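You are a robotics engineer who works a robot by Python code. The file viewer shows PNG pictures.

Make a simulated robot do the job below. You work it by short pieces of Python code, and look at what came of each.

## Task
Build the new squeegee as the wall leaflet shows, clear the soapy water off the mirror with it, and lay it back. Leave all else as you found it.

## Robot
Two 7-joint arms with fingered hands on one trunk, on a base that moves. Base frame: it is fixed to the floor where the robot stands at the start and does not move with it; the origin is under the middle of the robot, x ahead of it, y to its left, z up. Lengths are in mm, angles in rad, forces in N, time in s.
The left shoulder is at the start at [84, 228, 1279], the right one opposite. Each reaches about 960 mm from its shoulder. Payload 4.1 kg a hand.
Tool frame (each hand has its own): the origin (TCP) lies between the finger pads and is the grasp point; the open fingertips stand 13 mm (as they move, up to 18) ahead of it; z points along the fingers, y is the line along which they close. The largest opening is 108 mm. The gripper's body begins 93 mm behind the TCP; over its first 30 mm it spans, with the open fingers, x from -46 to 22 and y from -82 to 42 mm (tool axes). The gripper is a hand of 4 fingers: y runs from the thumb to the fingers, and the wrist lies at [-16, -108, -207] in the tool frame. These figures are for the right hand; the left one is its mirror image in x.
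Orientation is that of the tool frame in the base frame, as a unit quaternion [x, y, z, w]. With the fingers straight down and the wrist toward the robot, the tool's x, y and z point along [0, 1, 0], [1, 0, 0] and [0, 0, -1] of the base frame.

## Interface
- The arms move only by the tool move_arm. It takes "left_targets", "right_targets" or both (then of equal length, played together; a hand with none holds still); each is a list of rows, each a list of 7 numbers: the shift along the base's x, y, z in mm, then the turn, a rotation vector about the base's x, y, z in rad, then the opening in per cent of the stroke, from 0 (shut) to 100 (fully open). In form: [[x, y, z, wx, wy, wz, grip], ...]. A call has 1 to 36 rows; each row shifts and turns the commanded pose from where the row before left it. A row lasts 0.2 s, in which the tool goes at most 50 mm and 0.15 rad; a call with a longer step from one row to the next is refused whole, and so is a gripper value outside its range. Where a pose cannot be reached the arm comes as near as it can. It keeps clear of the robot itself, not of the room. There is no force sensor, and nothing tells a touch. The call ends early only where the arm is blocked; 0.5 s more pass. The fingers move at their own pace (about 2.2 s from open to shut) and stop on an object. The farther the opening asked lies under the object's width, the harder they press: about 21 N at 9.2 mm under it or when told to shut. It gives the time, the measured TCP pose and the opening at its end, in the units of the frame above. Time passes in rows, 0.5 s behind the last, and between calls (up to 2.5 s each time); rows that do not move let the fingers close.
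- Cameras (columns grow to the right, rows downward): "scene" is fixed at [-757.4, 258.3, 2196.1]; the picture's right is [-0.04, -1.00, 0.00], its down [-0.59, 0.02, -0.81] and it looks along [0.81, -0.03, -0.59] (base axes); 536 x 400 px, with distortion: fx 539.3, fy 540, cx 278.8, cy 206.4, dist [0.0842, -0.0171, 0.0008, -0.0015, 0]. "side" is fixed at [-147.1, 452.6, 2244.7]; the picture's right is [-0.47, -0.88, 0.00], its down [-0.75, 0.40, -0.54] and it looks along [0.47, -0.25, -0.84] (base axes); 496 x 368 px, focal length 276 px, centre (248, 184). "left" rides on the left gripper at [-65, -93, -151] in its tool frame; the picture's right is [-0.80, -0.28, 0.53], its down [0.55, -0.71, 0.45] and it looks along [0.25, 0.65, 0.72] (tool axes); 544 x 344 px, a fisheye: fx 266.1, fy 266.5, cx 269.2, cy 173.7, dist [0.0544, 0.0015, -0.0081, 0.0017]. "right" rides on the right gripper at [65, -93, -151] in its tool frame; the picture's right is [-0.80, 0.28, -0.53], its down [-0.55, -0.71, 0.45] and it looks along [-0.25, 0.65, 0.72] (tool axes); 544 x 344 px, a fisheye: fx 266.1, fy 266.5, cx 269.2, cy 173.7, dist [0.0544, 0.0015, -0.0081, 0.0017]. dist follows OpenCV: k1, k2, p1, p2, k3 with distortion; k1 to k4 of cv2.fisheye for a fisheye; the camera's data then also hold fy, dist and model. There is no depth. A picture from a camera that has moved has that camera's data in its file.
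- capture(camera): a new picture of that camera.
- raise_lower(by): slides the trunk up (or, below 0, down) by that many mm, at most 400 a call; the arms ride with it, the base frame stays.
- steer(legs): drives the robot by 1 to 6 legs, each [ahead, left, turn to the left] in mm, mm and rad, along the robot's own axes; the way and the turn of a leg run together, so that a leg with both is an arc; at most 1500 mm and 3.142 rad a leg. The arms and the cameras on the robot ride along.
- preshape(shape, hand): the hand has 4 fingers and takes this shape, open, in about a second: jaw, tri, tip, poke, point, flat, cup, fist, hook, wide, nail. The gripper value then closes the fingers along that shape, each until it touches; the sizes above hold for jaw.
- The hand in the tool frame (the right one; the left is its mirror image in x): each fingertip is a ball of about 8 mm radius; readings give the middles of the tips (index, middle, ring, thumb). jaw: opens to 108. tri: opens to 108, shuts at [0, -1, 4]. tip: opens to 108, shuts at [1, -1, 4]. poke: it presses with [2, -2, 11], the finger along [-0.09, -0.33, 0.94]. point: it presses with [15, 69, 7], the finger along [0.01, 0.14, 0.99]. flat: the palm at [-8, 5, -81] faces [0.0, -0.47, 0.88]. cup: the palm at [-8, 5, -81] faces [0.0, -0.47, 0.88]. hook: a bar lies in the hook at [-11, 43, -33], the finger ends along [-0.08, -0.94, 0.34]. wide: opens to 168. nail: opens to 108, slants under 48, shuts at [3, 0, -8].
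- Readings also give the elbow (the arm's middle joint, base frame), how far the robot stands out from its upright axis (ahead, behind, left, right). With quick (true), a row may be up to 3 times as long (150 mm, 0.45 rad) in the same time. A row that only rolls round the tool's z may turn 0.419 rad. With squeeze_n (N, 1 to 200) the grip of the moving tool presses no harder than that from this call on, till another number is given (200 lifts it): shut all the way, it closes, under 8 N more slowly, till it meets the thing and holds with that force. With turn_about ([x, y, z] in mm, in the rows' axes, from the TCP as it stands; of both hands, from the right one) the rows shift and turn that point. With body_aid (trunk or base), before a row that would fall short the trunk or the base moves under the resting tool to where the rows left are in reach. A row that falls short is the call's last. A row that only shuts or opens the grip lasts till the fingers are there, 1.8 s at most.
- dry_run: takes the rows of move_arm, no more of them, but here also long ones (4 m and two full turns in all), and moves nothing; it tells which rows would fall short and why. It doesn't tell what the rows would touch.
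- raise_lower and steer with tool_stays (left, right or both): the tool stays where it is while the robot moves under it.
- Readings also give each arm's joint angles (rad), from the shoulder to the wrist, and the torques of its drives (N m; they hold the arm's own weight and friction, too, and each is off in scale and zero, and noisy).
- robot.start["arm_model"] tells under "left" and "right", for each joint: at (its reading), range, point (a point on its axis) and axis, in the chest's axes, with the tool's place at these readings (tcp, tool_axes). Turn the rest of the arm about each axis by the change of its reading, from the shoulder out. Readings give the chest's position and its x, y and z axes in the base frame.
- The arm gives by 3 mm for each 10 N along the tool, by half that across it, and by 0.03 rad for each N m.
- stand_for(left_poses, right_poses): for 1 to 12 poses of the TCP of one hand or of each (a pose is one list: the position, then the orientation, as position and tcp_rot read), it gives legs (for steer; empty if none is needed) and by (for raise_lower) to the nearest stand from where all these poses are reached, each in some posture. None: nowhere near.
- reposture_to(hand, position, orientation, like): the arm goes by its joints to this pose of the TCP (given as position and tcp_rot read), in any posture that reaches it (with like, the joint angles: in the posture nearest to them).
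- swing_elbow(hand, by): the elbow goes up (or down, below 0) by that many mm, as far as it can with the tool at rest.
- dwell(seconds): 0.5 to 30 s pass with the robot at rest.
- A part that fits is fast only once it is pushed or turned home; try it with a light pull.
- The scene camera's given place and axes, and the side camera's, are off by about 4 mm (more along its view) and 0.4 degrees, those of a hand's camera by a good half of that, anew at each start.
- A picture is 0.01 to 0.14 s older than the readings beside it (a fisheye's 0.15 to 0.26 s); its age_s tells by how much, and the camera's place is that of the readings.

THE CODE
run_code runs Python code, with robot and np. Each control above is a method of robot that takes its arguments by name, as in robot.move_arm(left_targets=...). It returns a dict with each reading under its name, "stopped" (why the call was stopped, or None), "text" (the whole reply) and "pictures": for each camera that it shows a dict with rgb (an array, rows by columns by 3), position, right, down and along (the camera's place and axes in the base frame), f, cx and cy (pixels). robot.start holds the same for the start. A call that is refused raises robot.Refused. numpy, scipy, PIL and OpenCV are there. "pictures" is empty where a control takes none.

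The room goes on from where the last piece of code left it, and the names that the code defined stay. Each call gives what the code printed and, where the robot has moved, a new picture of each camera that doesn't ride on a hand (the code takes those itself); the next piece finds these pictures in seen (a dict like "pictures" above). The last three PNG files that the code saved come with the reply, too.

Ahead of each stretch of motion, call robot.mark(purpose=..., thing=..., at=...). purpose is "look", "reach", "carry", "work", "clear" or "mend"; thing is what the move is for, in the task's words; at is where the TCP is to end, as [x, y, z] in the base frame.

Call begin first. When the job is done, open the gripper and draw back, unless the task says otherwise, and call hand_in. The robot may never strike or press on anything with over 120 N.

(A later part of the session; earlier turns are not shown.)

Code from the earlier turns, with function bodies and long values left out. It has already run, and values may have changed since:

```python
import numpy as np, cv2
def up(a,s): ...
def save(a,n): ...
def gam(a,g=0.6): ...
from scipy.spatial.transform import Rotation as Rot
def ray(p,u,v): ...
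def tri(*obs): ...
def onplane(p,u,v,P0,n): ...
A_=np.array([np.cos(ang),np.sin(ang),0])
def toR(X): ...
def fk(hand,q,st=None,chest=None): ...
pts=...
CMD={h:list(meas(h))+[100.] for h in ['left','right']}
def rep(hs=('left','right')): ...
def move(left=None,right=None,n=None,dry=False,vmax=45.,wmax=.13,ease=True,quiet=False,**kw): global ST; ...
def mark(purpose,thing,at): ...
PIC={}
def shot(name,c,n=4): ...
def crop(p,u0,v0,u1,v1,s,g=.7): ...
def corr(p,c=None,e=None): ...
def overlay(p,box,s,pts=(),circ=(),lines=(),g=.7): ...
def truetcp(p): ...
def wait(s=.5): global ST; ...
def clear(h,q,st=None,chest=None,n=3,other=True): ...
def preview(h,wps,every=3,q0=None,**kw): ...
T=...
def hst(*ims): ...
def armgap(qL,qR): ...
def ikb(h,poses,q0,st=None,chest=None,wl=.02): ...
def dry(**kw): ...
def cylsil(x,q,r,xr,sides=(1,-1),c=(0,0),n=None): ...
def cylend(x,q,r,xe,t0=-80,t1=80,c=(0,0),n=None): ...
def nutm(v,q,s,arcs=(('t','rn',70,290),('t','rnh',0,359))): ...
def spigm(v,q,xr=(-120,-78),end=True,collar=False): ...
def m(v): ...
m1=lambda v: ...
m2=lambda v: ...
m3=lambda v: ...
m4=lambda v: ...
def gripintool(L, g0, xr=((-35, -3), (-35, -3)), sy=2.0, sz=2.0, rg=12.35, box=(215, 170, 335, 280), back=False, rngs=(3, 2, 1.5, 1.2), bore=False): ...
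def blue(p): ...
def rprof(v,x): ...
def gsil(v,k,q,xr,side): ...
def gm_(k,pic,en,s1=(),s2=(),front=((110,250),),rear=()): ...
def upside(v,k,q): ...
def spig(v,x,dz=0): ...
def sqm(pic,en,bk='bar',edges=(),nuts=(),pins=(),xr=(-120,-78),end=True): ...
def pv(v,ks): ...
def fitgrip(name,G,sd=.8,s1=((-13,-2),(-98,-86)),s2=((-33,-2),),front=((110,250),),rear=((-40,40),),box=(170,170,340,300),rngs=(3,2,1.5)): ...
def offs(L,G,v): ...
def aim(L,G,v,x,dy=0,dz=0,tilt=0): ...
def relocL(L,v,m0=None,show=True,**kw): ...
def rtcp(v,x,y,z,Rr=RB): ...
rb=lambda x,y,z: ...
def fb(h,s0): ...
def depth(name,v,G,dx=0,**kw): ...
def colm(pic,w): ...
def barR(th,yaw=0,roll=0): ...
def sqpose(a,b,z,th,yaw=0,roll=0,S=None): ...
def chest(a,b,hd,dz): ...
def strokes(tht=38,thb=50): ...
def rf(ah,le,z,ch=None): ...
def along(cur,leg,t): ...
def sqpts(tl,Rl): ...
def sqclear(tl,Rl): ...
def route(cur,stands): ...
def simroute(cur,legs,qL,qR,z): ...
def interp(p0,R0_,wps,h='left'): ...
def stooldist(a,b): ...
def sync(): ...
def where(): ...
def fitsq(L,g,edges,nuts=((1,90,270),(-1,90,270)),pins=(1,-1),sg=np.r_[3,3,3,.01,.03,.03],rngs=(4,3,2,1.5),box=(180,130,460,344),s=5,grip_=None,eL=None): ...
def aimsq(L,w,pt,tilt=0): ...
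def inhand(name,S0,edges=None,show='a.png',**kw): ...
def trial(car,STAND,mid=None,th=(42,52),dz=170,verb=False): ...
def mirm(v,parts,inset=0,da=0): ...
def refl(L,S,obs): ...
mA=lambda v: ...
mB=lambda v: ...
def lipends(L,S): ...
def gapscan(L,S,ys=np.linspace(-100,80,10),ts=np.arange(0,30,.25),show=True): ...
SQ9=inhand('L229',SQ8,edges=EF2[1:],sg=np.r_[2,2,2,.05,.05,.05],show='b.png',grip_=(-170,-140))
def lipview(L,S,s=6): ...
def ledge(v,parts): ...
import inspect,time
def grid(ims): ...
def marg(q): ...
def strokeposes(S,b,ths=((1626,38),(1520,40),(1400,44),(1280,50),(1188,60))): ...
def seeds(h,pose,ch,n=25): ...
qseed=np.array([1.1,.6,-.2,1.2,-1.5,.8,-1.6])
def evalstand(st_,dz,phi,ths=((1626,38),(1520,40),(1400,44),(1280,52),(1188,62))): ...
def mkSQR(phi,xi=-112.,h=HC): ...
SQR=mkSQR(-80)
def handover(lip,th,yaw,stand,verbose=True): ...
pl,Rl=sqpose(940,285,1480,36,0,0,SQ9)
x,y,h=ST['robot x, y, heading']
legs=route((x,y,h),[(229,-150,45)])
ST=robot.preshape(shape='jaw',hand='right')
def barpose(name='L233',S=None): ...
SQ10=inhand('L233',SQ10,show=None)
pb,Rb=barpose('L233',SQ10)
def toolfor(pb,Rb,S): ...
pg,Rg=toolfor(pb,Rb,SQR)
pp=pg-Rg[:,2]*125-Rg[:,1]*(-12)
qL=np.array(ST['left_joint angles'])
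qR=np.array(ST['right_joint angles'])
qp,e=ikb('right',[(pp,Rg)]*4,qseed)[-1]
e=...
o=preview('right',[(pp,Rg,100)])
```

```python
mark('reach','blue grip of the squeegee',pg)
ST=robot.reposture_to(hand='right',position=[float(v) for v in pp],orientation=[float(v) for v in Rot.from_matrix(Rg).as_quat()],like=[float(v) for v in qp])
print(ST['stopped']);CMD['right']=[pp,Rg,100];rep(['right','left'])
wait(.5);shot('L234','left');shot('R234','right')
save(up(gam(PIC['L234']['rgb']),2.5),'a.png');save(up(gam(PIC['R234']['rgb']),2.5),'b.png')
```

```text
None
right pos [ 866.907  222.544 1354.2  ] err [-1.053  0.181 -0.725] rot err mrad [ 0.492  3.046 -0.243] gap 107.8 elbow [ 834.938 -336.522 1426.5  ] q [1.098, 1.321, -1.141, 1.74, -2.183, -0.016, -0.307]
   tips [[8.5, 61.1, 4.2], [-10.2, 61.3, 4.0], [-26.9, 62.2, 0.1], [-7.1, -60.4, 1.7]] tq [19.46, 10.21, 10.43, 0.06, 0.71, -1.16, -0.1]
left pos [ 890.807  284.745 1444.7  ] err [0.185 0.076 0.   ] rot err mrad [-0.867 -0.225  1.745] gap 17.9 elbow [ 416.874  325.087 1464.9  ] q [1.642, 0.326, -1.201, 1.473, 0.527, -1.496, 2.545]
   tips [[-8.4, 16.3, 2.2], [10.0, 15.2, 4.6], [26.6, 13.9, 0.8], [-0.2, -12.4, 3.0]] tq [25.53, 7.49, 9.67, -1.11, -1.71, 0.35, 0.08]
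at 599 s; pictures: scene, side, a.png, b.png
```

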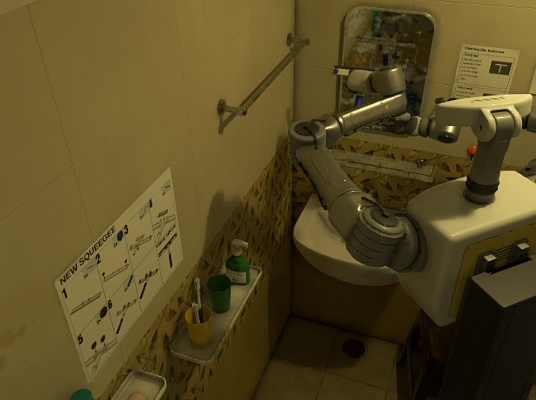

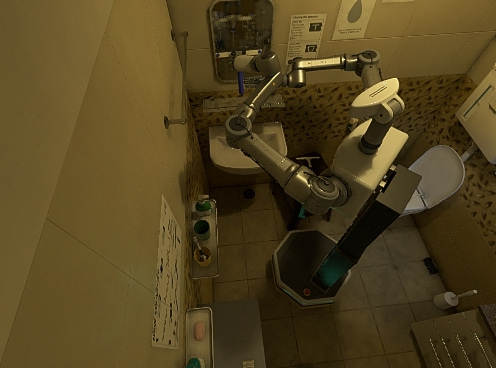

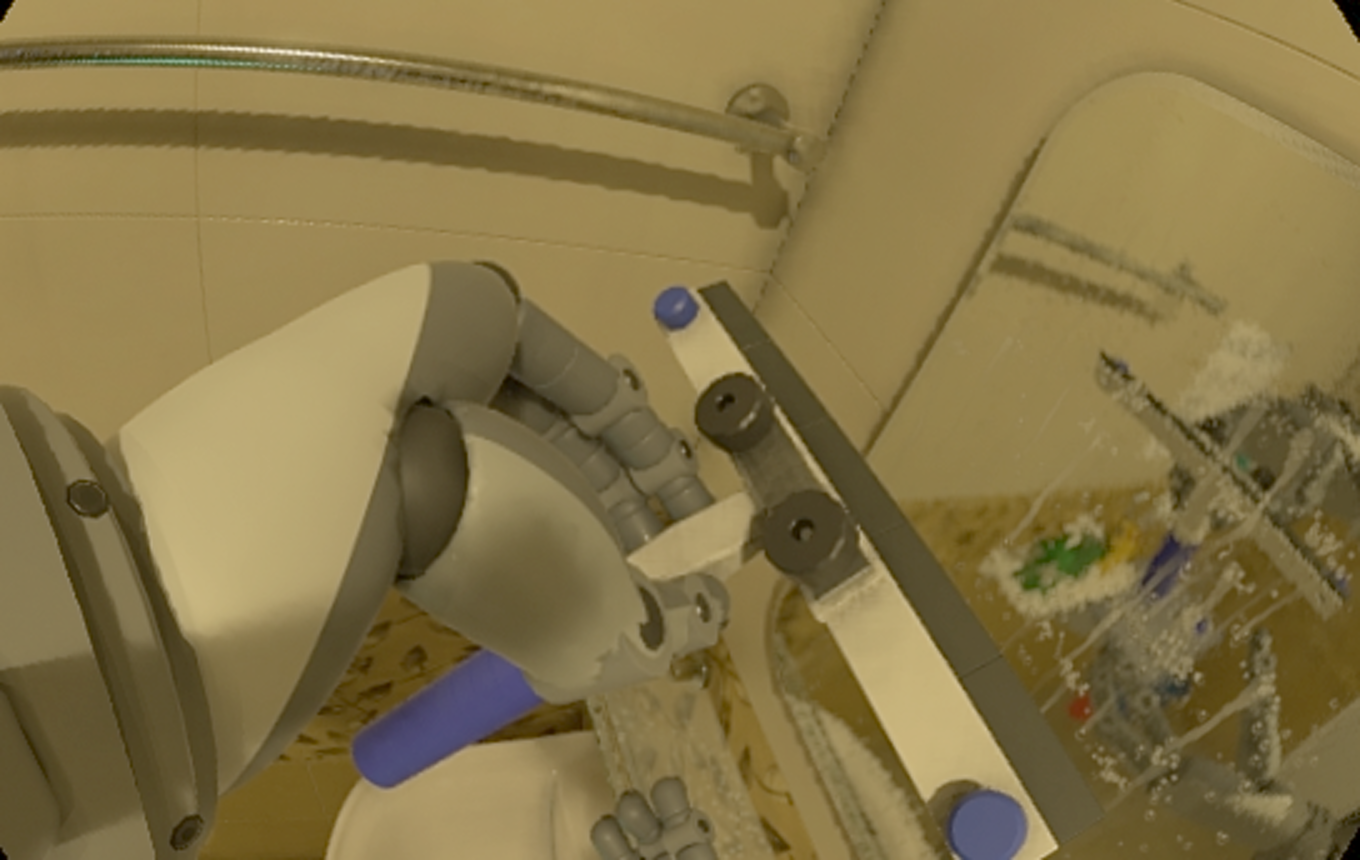

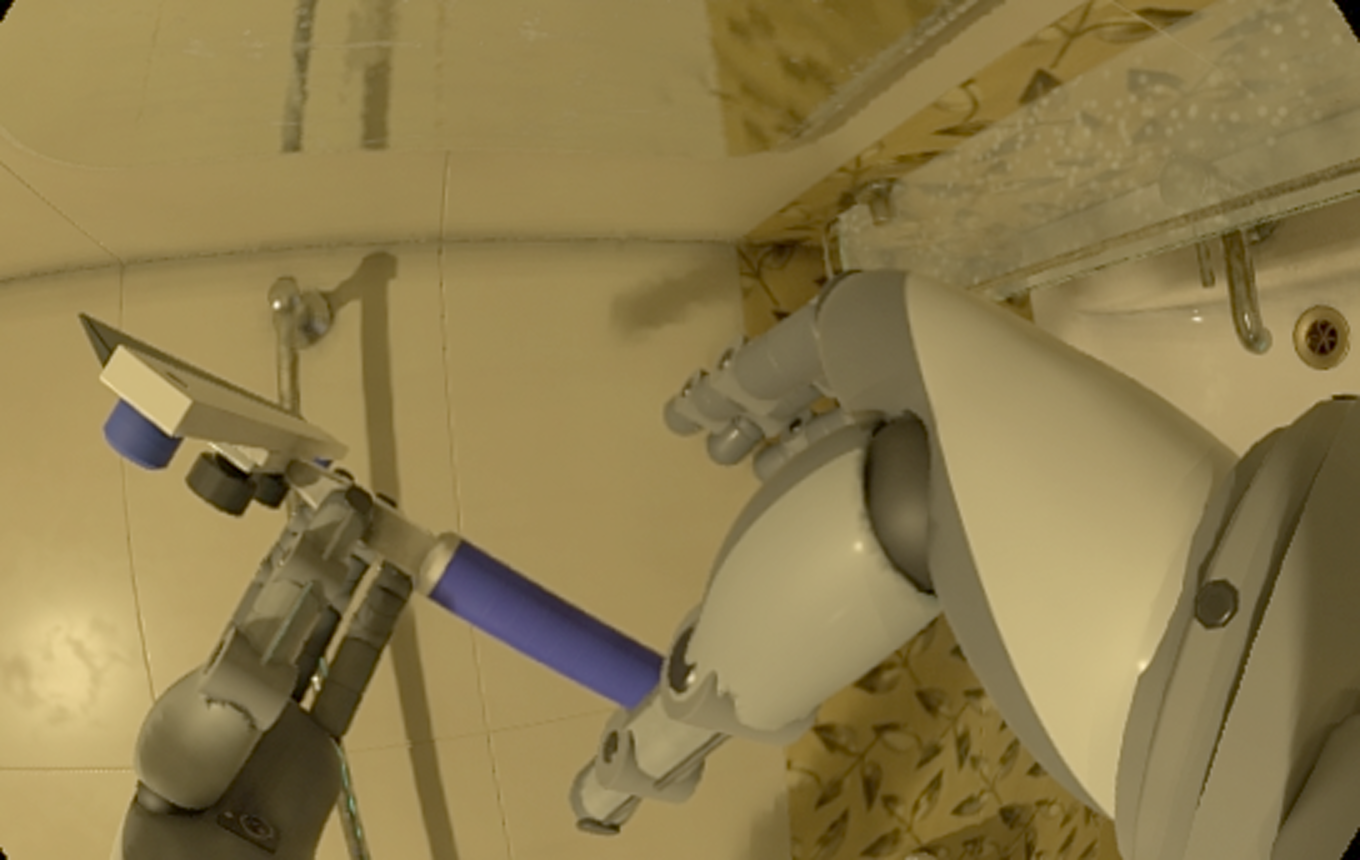

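```python
LX,LZ=22.06,-6.78
def sqlines(pb,Rb):
    T=lambda v:pb+Rb@np.array(v,float);Ls=[]
    for x,z in((10,0),(-10,0),(-10,-8.6),(10,-8.6),(LX,LZ)): Ls.append((T([x,-110.5,z]),T([x,110.5,z])))
    for y in(-110.5,110.5):
        c=[(10,0),(-10,0),(-10,-8.6),(10,-8.6)]
        for i in range(4): Ls.append((T([c[i][0],y,c[i][1]]),T([c[(i+1)%4][0],y,c[(i+1)%4][1]])))
    C=[(T([x,0,4.5]),11.9,Rb[:,0]) for x in(-74.7,-130,-179.6)]
    return Ls,C
SQ10=inhand('L234',SQ10,show=None);pb,Rb=barpose('L234',SQ10)
Ls,C=sqlines(pb,Rb)
save(overlay(PIC['R234'],(10,100,310,310),5,lines=Ls,circ=C),'a.png')
```

```text
bar [919.2, 288.98, 1466.76, -1.16, -52.22, 0.67]; 
in tool [-34.6, 5.2, 9.8] x [-0.997, 0.077, 0.018] y [0.077, 0.996, 0.043]
tips on neck [[-24.9, 12.7, 5.1], [-43.8, 13.2, 4.9], [-60.5, 13.0, 8.4], [-35.7, -15.1, 5.5]] lip [-56.5, 6.6, 17.0]
at 599 s; pictures: a.png
```

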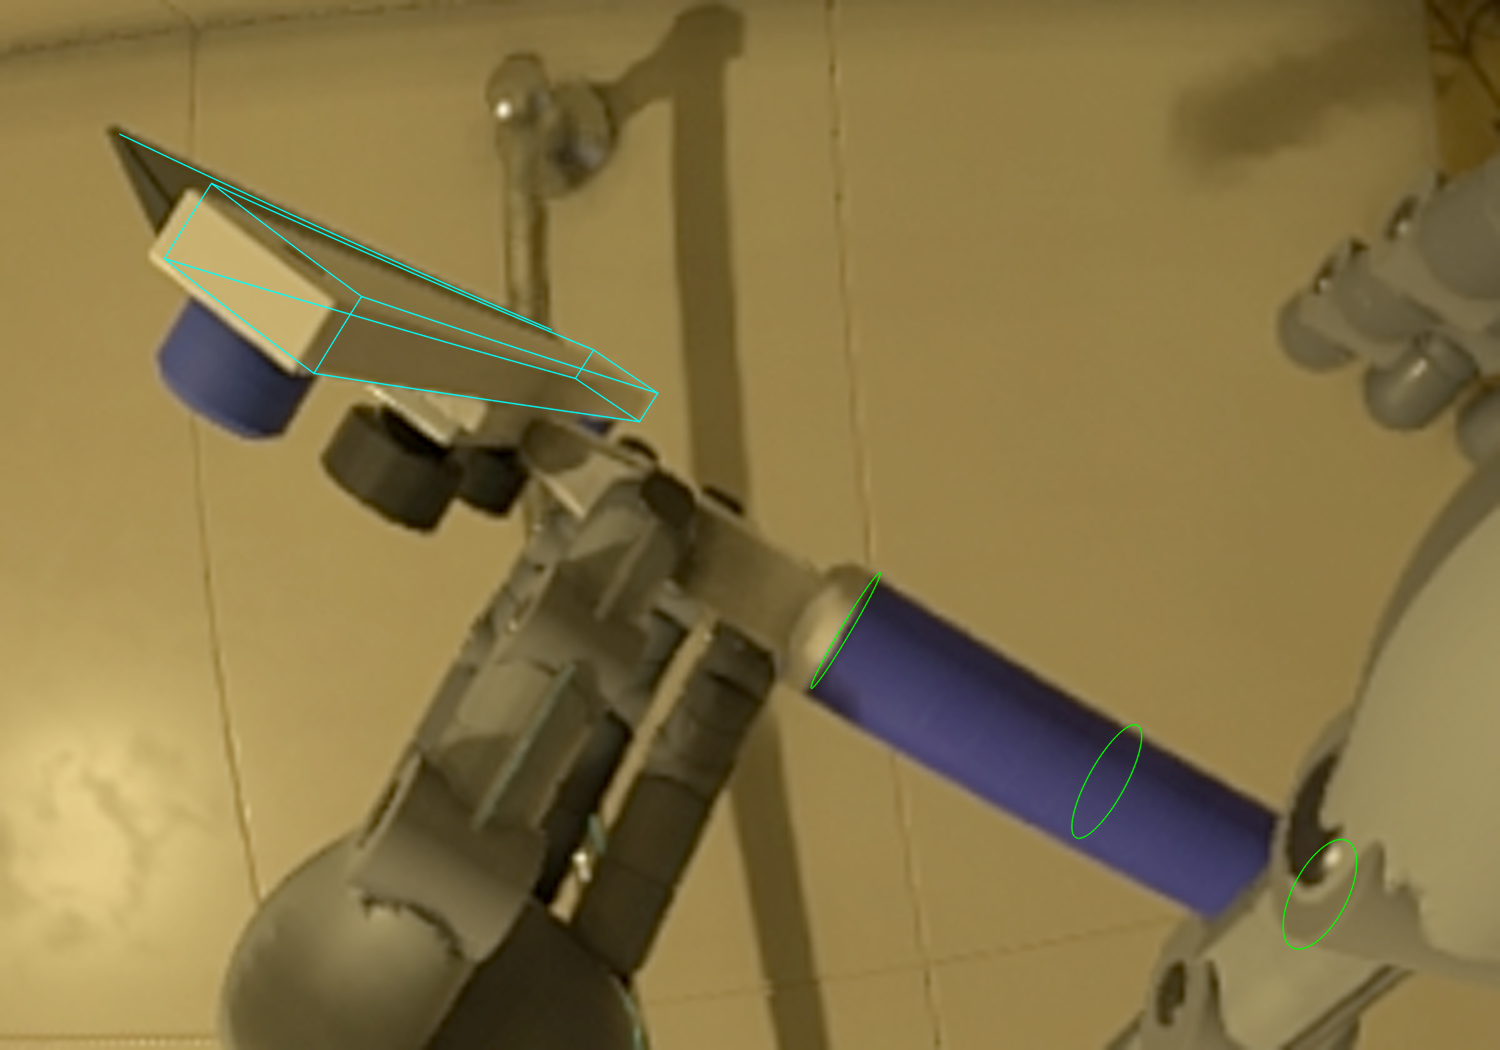

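```python
SQR=mkSQR(-80,-106.)
pg,Rg=toolfor(pb,Rb,SQR)
Rr=PIC['R234'];tp,Rt=truetcp(Rr);print('cmd vs true',toR(CMD['right'][0]-tp))
p1=pg-Rg[:,2]*35+Rg[:,1]*6   # handle at tool (6,-18)
o=preview('right',[(p1,Rg,100)],every=1);print(armgap(np.array(ST['left_joint angles']),o[-1][0]));print(dry(right=[(p1,Rg,100),(pg,Rg,100)]))
mark('reach','blue grip of the squeegee',pg)
r=move(right=[(p1,Rg,100)],vmax=25)
wait(.5);shot('L235','left');shot('R235','right')
save(crop(PIC['L235'],60,170,380,344,4.5,.6),'a.png');save(up(gam(PIC['R235']['rgb']),2.5),'b.png')
```

```text
cmd vs true [ 0.283 -1.542  0.545]
0 [1.11, 1.25, -1.09, 1.72, -2.18, 0.06, -0.33] err 0.000 [ 843. -313. 1417.] [(138, 'wrist', 'fwall'), (139, 'wrist', 'mirror'), (144, 'fore2', 'fwall')]
1 [1.11, 1.18, -1.03, 1.7, -2.19, 0.14, -0.34] err 0.000 [ 845. -290. 1405.] [(140, 'wrist', 'mirror'), (146, 'fore2', 'mirror'), (149, 'wrist', 'fwall')]
2 [1.12, 1.11, -0.98, 1.68, -2.21, 0.21, -0.34] err 0.000 [ 846. -266. 1396.] [(145, 'wrist', 'mirror'), (151, 'fore2', 'mirror'), (160, 'fore2', 'fwall')]
[(89, 'wrist', 'wrist'), (94, 'flange', 'flange')]
every row is in reach
rows 5 clock 600.6
right pos [ 833.575  300.527 1387.6  ] err [-0.741  0.373  0.833] rot err mrad [2.734 3.219 0.826] gap 107.8 elbow [ 844.274 -264.965 1394.5  ] q [1.105, 1.117, -0.96, 1.695, -2.218, 0.227, -0.34]
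   tips [[8.5, 61.1, 4.2], [-10.2, 61.3, 4.0], [-26.9, 62.2, 0.1], [-7.1, -60.4, 1.7]] tq [21.24, 9.9, 10.94, 1.29, 0.51, -1.01, -0.06]
at 601 s; pictures: scene, side, a.png, b.png
```

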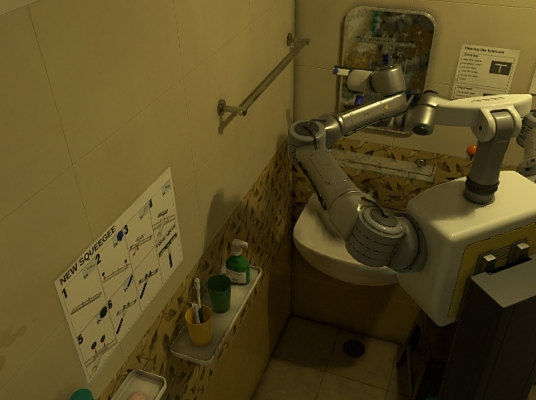

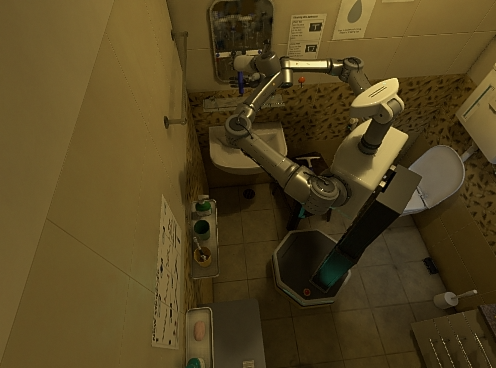

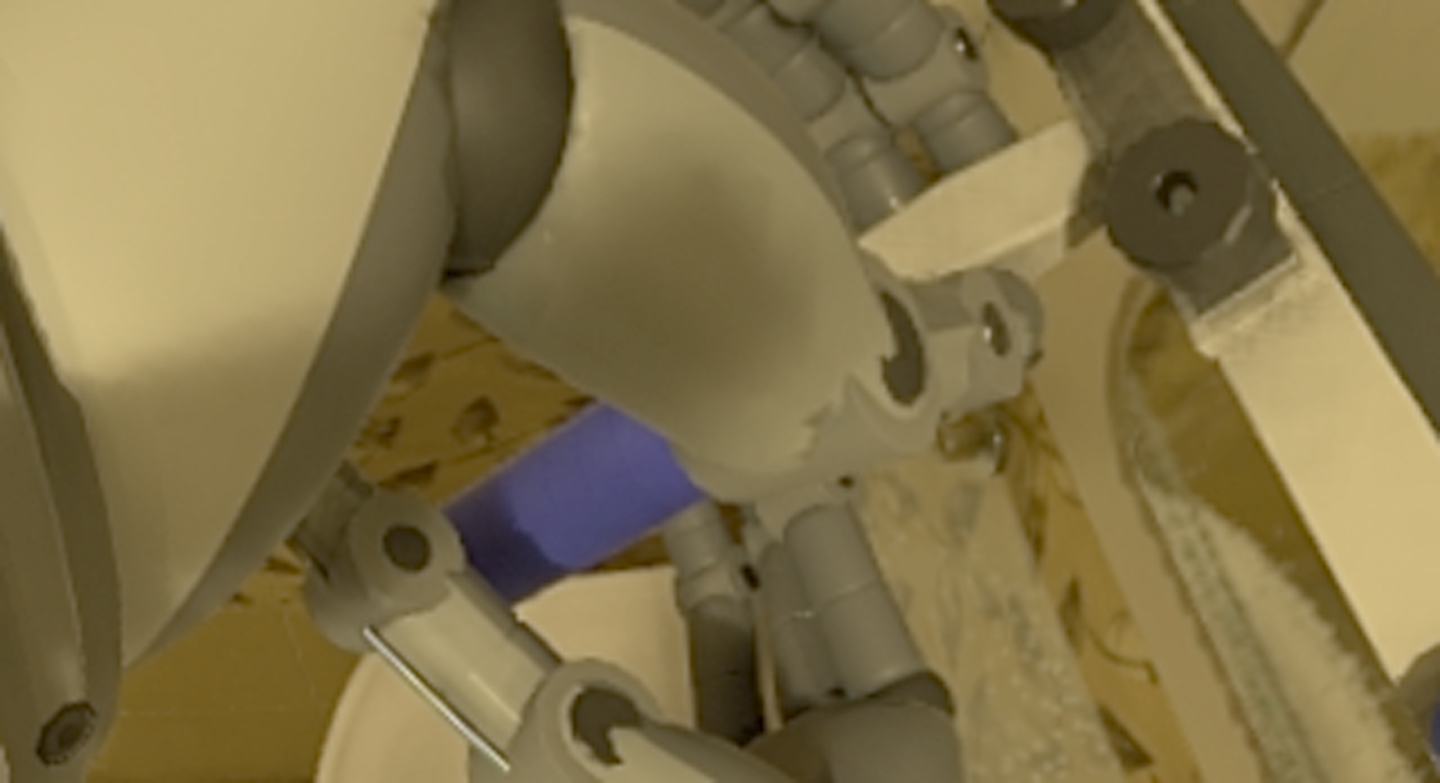

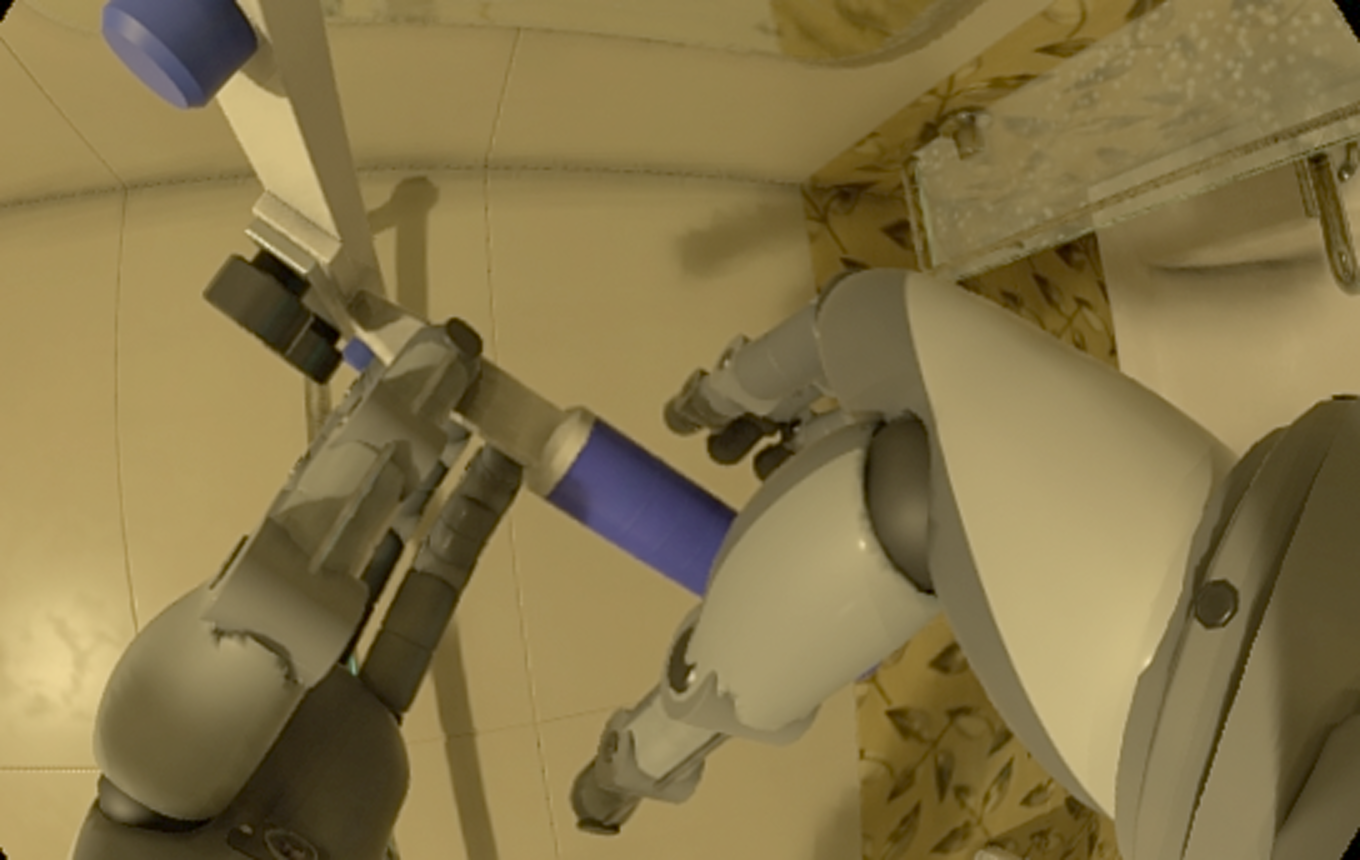

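```python
Rr=PIC['R235'];q=corr(Rr);tp,Rt=truetcp(Rr)
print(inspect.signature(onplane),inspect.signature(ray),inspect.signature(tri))
def onx(uv,x,q=q,tp=tp,Rt=Rt):
    d=ray(q,np.array(uv,float));d=np.array(d[1] if isinstance(d,tuple) else d);o=Rt.T@(q['position']-tp);d=Rt.T@d.ravel();return (o+d*(x-o[0])/d[0]).round(1)
for nm,uv,x in[('idx tip',(683,415),9),('DIP screw',(692,383),17),('PIP screw',(735,350),17),('knuckle top screw',(828,287),18),('prox base inner',(822,385),14),('prox base mid',(818,345),18),('knuckle cover inner',(850,412),15),('thumb ball',(900,500),15),('thumb MCP screw',(683,658),8),('thumb IP screw',(612,742),2),('thenar edge',(760,490),5),('thenar edge',(820,435),5),('thenar edge',(715,570),0)]:
    print(nm,onx((np.array(uv)+.5)/2.5-.5,x))
# handle at the goal and hand frame lines in the left picture
Lp=PIC['L235'];T=lambda v:tp+Rt@np.array(v,float)
C=[(T([x,12,-53]),11.9,Rt[:,0]) for x in(25,9,-10,-28)]
pts=[T(t) for t in Rr['tips']]+[T([9,33,-64]),T([-8,5,-81])]
save(overlay(Lp,(100,200,330,344),6,pts=pts,circ=C,g=.6),'a.png')
save(overlay(Rr,(200,80,440,344),4,pts=pts,circ=C,g=.6),'b.png')
```

```text
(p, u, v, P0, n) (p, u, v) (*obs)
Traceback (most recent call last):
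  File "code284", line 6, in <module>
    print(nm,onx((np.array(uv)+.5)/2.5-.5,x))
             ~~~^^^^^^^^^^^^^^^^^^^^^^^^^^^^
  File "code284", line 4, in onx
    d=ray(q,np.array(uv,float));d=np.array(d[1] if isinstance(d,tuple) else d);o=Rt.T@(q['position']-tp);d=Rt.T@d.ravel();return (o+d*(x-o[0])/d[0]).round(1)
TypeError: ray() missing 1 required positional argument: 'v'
at 601 s; pictures: none, as the robot has not moved
```

```python
def onx(uv,x,P=None):
    P=P or Rr;q=corr(P);tp,Rt=truetcp(P)
    X=onplane(q,uv[0],uv[1],tp+Rt[:,0]*x,Rt[:,0]);return (Rt.T@(X-tp)).round(1)
for nm,uv,x in[('idx tip',(683,415),9),('DIP screw',(692,383),17),('PIP screw',(735,350),17),('knuckle top screw',(828,287),18),('prox base inner',(822,385),14),('prox base mid',(818,345),18),('knuckle cover inner',(850,412),15),('thumb ball',(900,500),15),('thumb MCP screw',(683,658),8),('thumb IP screw',(612,742),2),('thenar edge',(760,490),5),('thenar edge',(820,435),5),('thenar edge',(715,570),0)]:
    print(nm,onx((np.array(uv)+.5)/2.5-.5,x))
Lp=PIC['L235'];T=lambda v:tp+Rt@np.array(v,float)
C=[(T([x,12,-53]),11.9,Rt[:,0]) for x in(25,9,-10,-28)]
pts=[T(t) for t in Rr['tips']]+[T([9,33,-64]),T([-8,5,-81])]
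save(overlay(Lp,(100,200,330,344),6,pts=pts,circ=C,g=.6),'a.png')
save(overlay(Rr,(200,80,440,344),4,pts=pts,circ=C,g=.6),'b.png')
```

```text
idx tip [ 9.  61.6  4.6]
DIP screw [ 17.   56.2 -15. ]
PIP screw [ 17.   52.1 -39.1]
knuckle top screw [ 18.   38.1 -81.3]
prox base inner [ 14.    8.3 -80.2]
prox base mid [ 18.   15.8 -82. ]
knuckle cover inner [ 15.   -8.  -91.4]
thumb ball [  15.   -34.  -104.7]
thumb MCP screw [  8.  -39.8 -45.1]
thumb IP screw [  2. -52. -13.]
thenar edge [  5.    2.2 -51.4]
thenar edge [  5.    7.8 -70. ]
thenar edge [ -0.   -9.5 -32.1]
at 601 s; pictures: a.png, b.png
```

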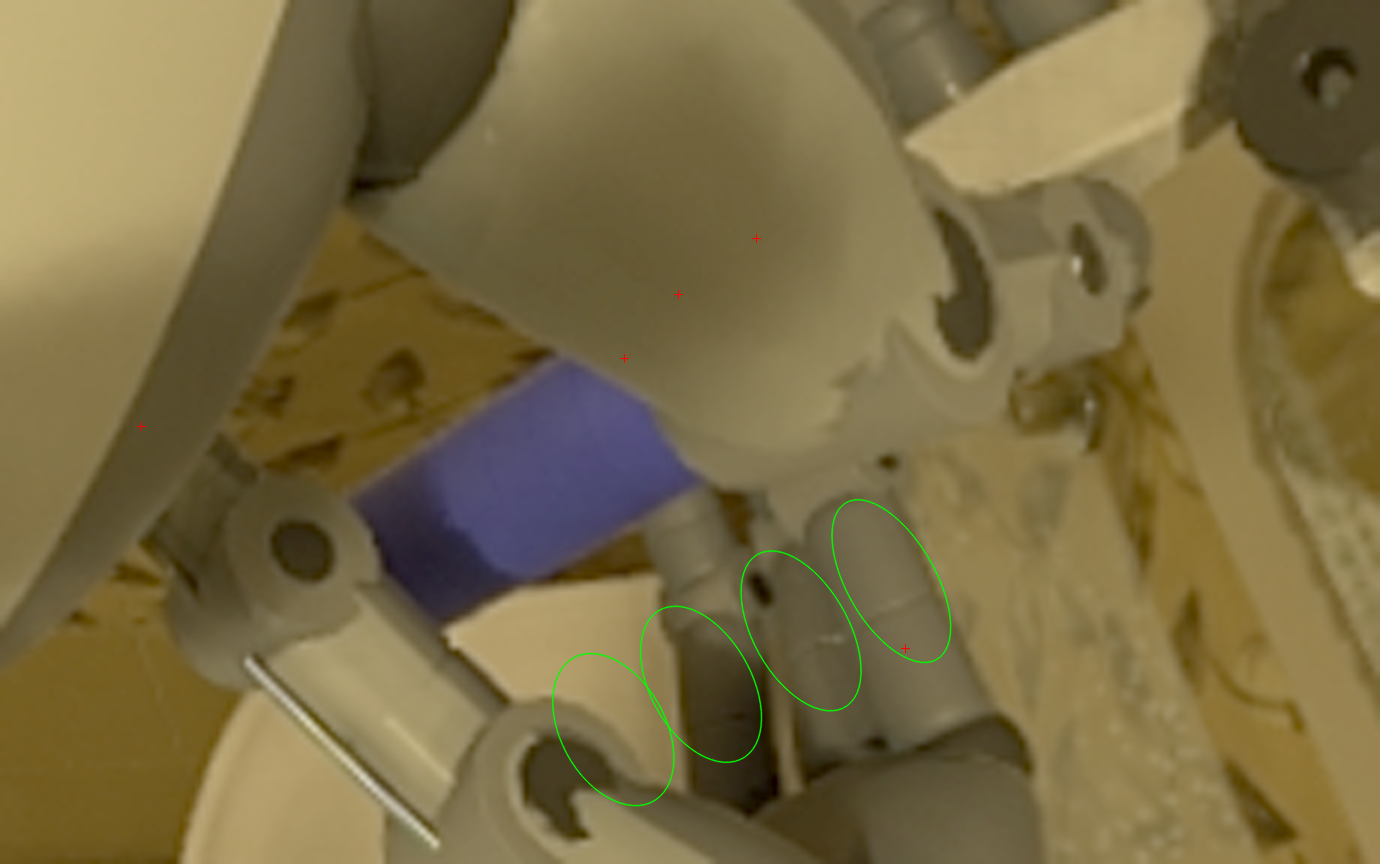

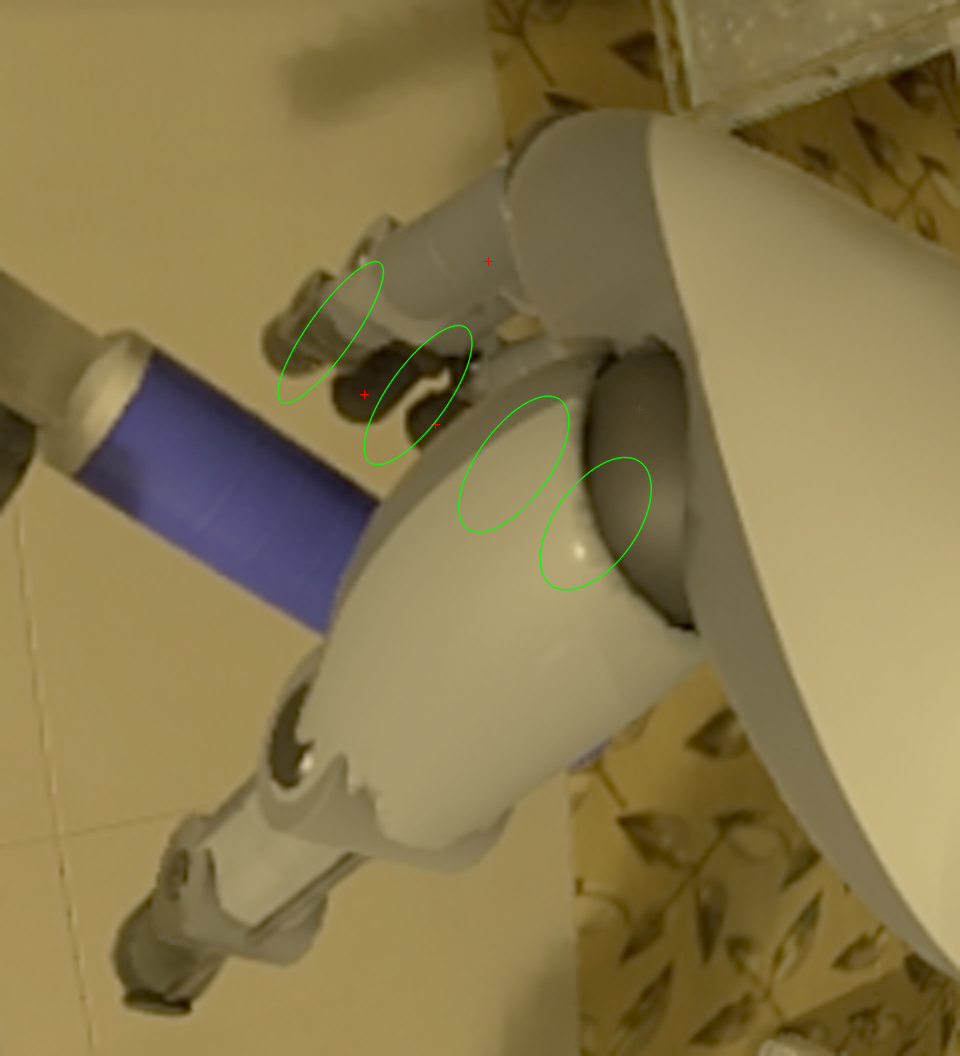

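```python
SQ11=inhand('L235',SQ10,show=None);pb,Rb=barpose('L235',SQ11)
SQR=mkSQR(-80,-106.);SQR=(SQR[0]+[0,0,-6.],SQR[1])
pg,Rg=toolfor(pb,Rb,SQR)
print(toR(pg-CMD['right'][0]),np.degrees(Rot.from_matrix(Rg@CMD['right'][1].T).as_rotvec()))
Rg=CMD['right'][1];hc=pb+Rb@[-125,0,4.5];pg=hc-Rg@[-10,12,-59]
mark('reach','blue grip of the squeegee',pg)
r=move(right=[(pg,Rg,100)],vmax=14);rep(['left'])
wait(.5);shot('L236','left');shot('R236','right');S_=inhand('L236',SQ11,show=None)
save(crop(PIC['L236'],60,170,380,344,4.5,.6),'a.png');save(up(gam(PIC['R236']['rgb']),2.5),'b.png')
```

```text
bar [918.85, 288.37, 1467.01, -1.17, -51.71, 0.41]; 
in tool [-34.7, 4.4, 9.4] x [-0.997, 0.072, 0.027] y [0.074, 0.996, 0.045]
tips on neck [[-25.1, 13.4, 4.5], [-43.9, 13.8, 4.2], [-60.6, 13.6, 7.6], [-35.8, -14.5, 4.8]] lip [-56.5, 5.7, 16.8]
[-20.153  33.634  15.498] [ 0.279  0.431 -0.233]
rows 5 clock 602.7
right pos [ 813.819  334.026 1403.   ] err [0.116 0.287 1.023] rot err mrad [ 1.3    1.652 -1.882] gap 107.8 elbow [ 841.734 -235.186 1386.6  ] q [1.124, 1.019, -0.901, 1.672, -2.267, 0.33, -0.332]
   tips [[8.5, 61.1, 4.2], [-10.2, 61.3, 4.0], [-26.9, 62.2, 0.1], [-7.1, -60.4, 1.7]] tq [22.22, 9.43, 10.95, 1.46, 0.47, -1.05, -0.05]
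left pos [ 890.954  284.914 1444.6  ] err [ 0.332  0.245 -0.1  ] rot err mrad [-0.867 -0.225  1.745] gap 17.2 elbow [ 416.874  325.087 1464.9  ] q [1.642, 0.325, -1.201, 1.473, 0.527, -1.497, 2.545]
   tips [[-8.8, 16.1, 4.8], [10.0, 15.2, 4.6], [26.6, 13.9, 0.8], [-0.2, -12.4, 3.0]] tq [25.88, 7.14, 9.76, -0.88, -1.7, 0.29, 0.09]
bar [918.98, 288.21, 1466.94, -1.15, -51.68, 0.35]; 
in tool [-34.6, 4.3, 9.5] x [-0.997, 0.071, 0.028] y [0.073, 0.996, 0.045]
tips on neck [[-25.1, 13.4, 4.6], [-43.9, 13.9, 4.3], [-60.6, 13.6, 7.6], [-35.7, -14.5, 4.9]] lip [-56.5, 5.6, 16.9]
at 603 s; pictures: scene, side, a.png, b.png
```

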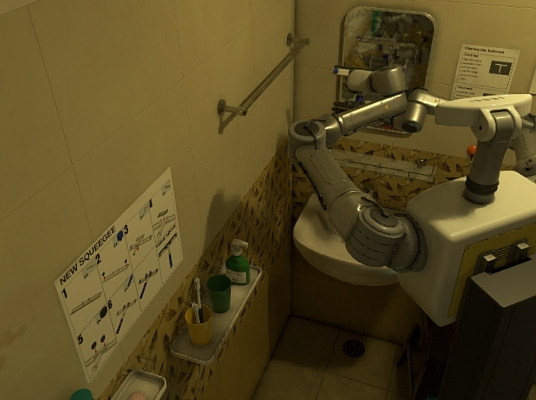

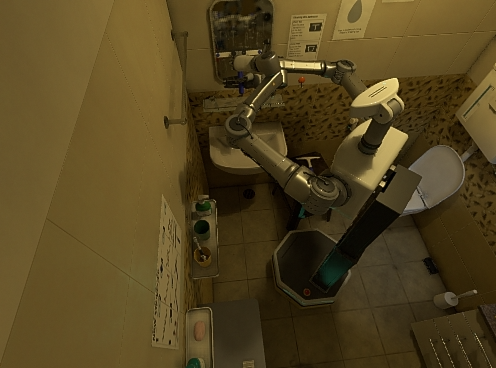

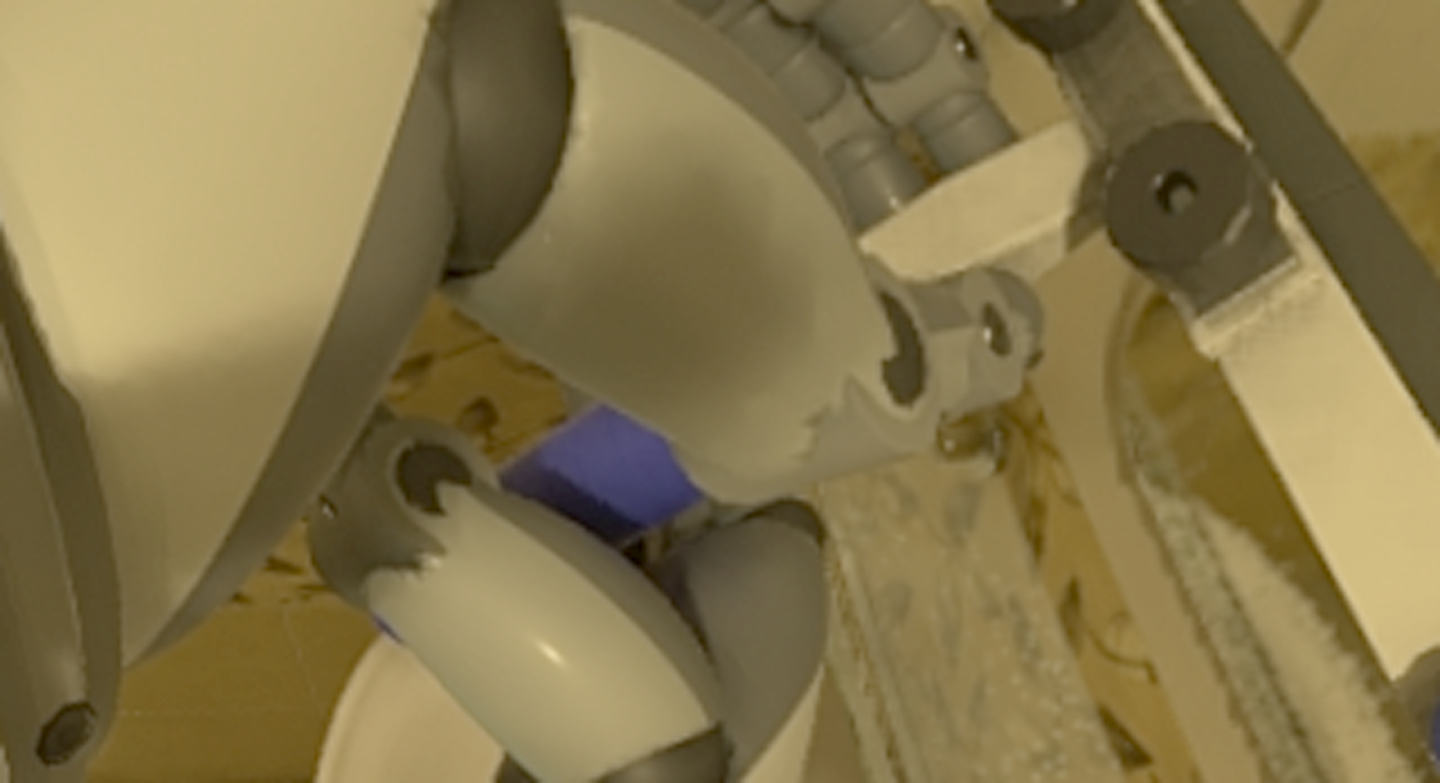

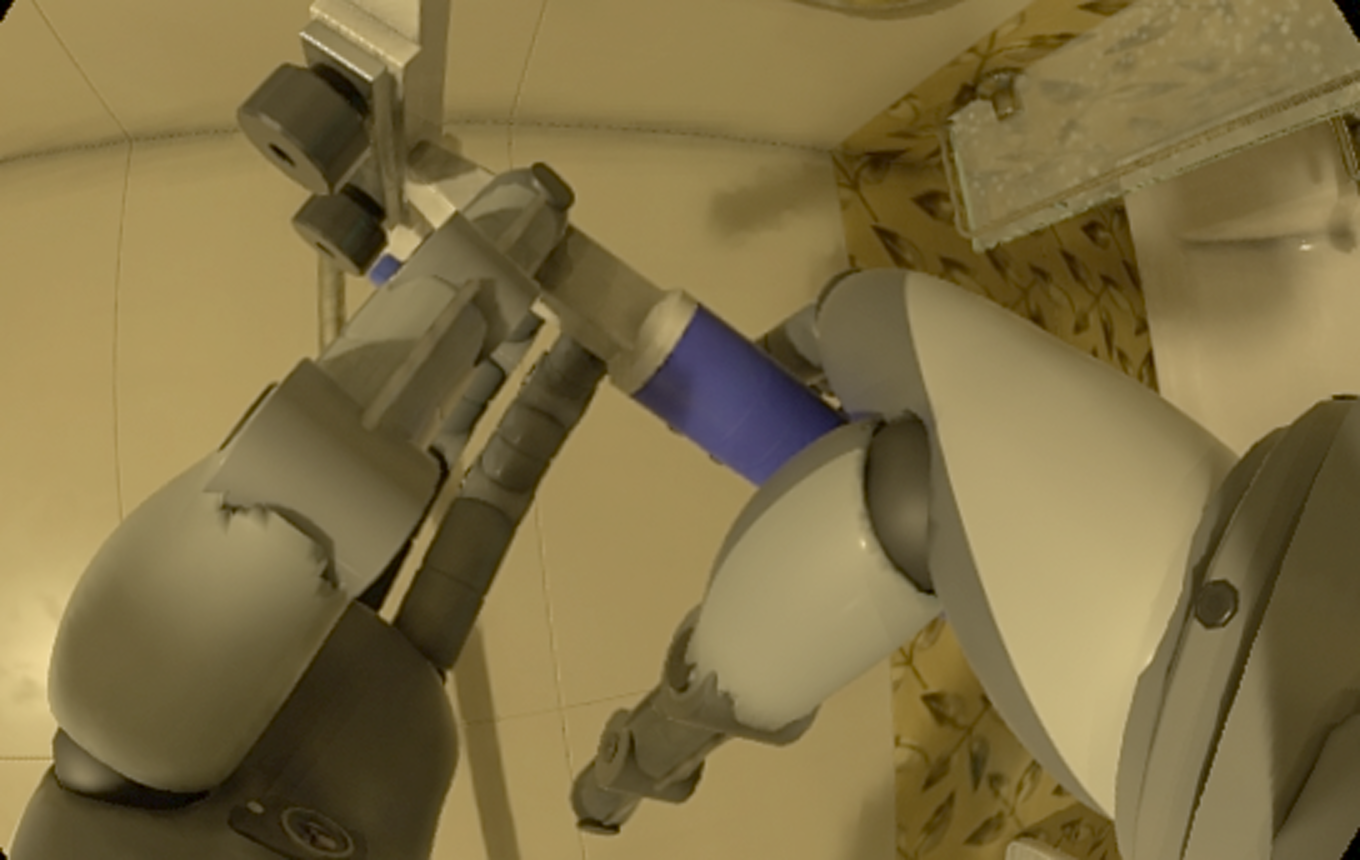

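```python
st0=dict(ST)
ST=robot.preshape(shape='fist',hand='right');print(ST['stopped'],ST['right_fingertips'],ST['right_finger_gap'])
wait(.5);rep(['right','left'])
shot('L237','left');shot('R237','right');S_=inhand('L237',SQ11,show=None)
save(crop(PIC['L237'],60,100,460,344,3.6,.6),'a.png');save(up(gam(PIC['R237']['rgb']),2.5),'b.png')
```

```text
None [[7.9, 17.9, -12.7], [-9.7, -8.6, -55.8], [-26.1, -11.2, -63.6], [8.4, 20.4, -25.9]] 0.0
right pos [ 813.813  334.564 1403.5  ] err [0.11  0.825 1.523] rot err mrad [ 6.611  2.994 -5.733] gap 0.0 elbow [ 838.558 -235.089 1378.6  ] q [1.114, 1.011, -0.883, 1.676, -2.285, 0.342, -0.325]
   tips [[10.4, 16.8, -12.9], [-9.8, -8.8, -60.0], [-27.3, -10.7, -68.0], [8.2, 18.7, -25.1]] tq [22.43, 10.42, 11.72, 0.43, 0.37, -0.96, 0.05]
left pos [ 890.867  284.337 1444.2  ] err [ 0.245 -0.332 -0.5  ] rot err mrad [-4.339 -1.128  8.733] gap 17.4 elbow [ 417.228  321.34  1465.5  ] q [1.646, 0.321, -1.201, 1.468, 0.529, -1.501, 2.548]
   tips [[-7.9, 14.8, 3.4], [9.4, 13.9, 3.8], [27.1, 12.4, 0.3], [0.2, -12.8, 1.9]] tq [24.78, 8.31, 9.07, -1.59, -1.53, -0.3, -0.05]
bar [918.48, 287.06, 1467.86, -2.41, -50.82, 4.08]; 
in tool [-34.4, 4.4, 8.0] x [-0.99, 0.132, 0.044] y [0.134, 0.99, 0.037]
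tips on neck [[-25.1, 13.7, 4.0], [-42.3, 15.1, 2.9], [-60.2, 15.9, 5.7], [-36.8, -12.6, 4.0]] lip [-56.0, 7.0, 15.8]
at 605 s; pictures: scene, side, a.png, b.png
```

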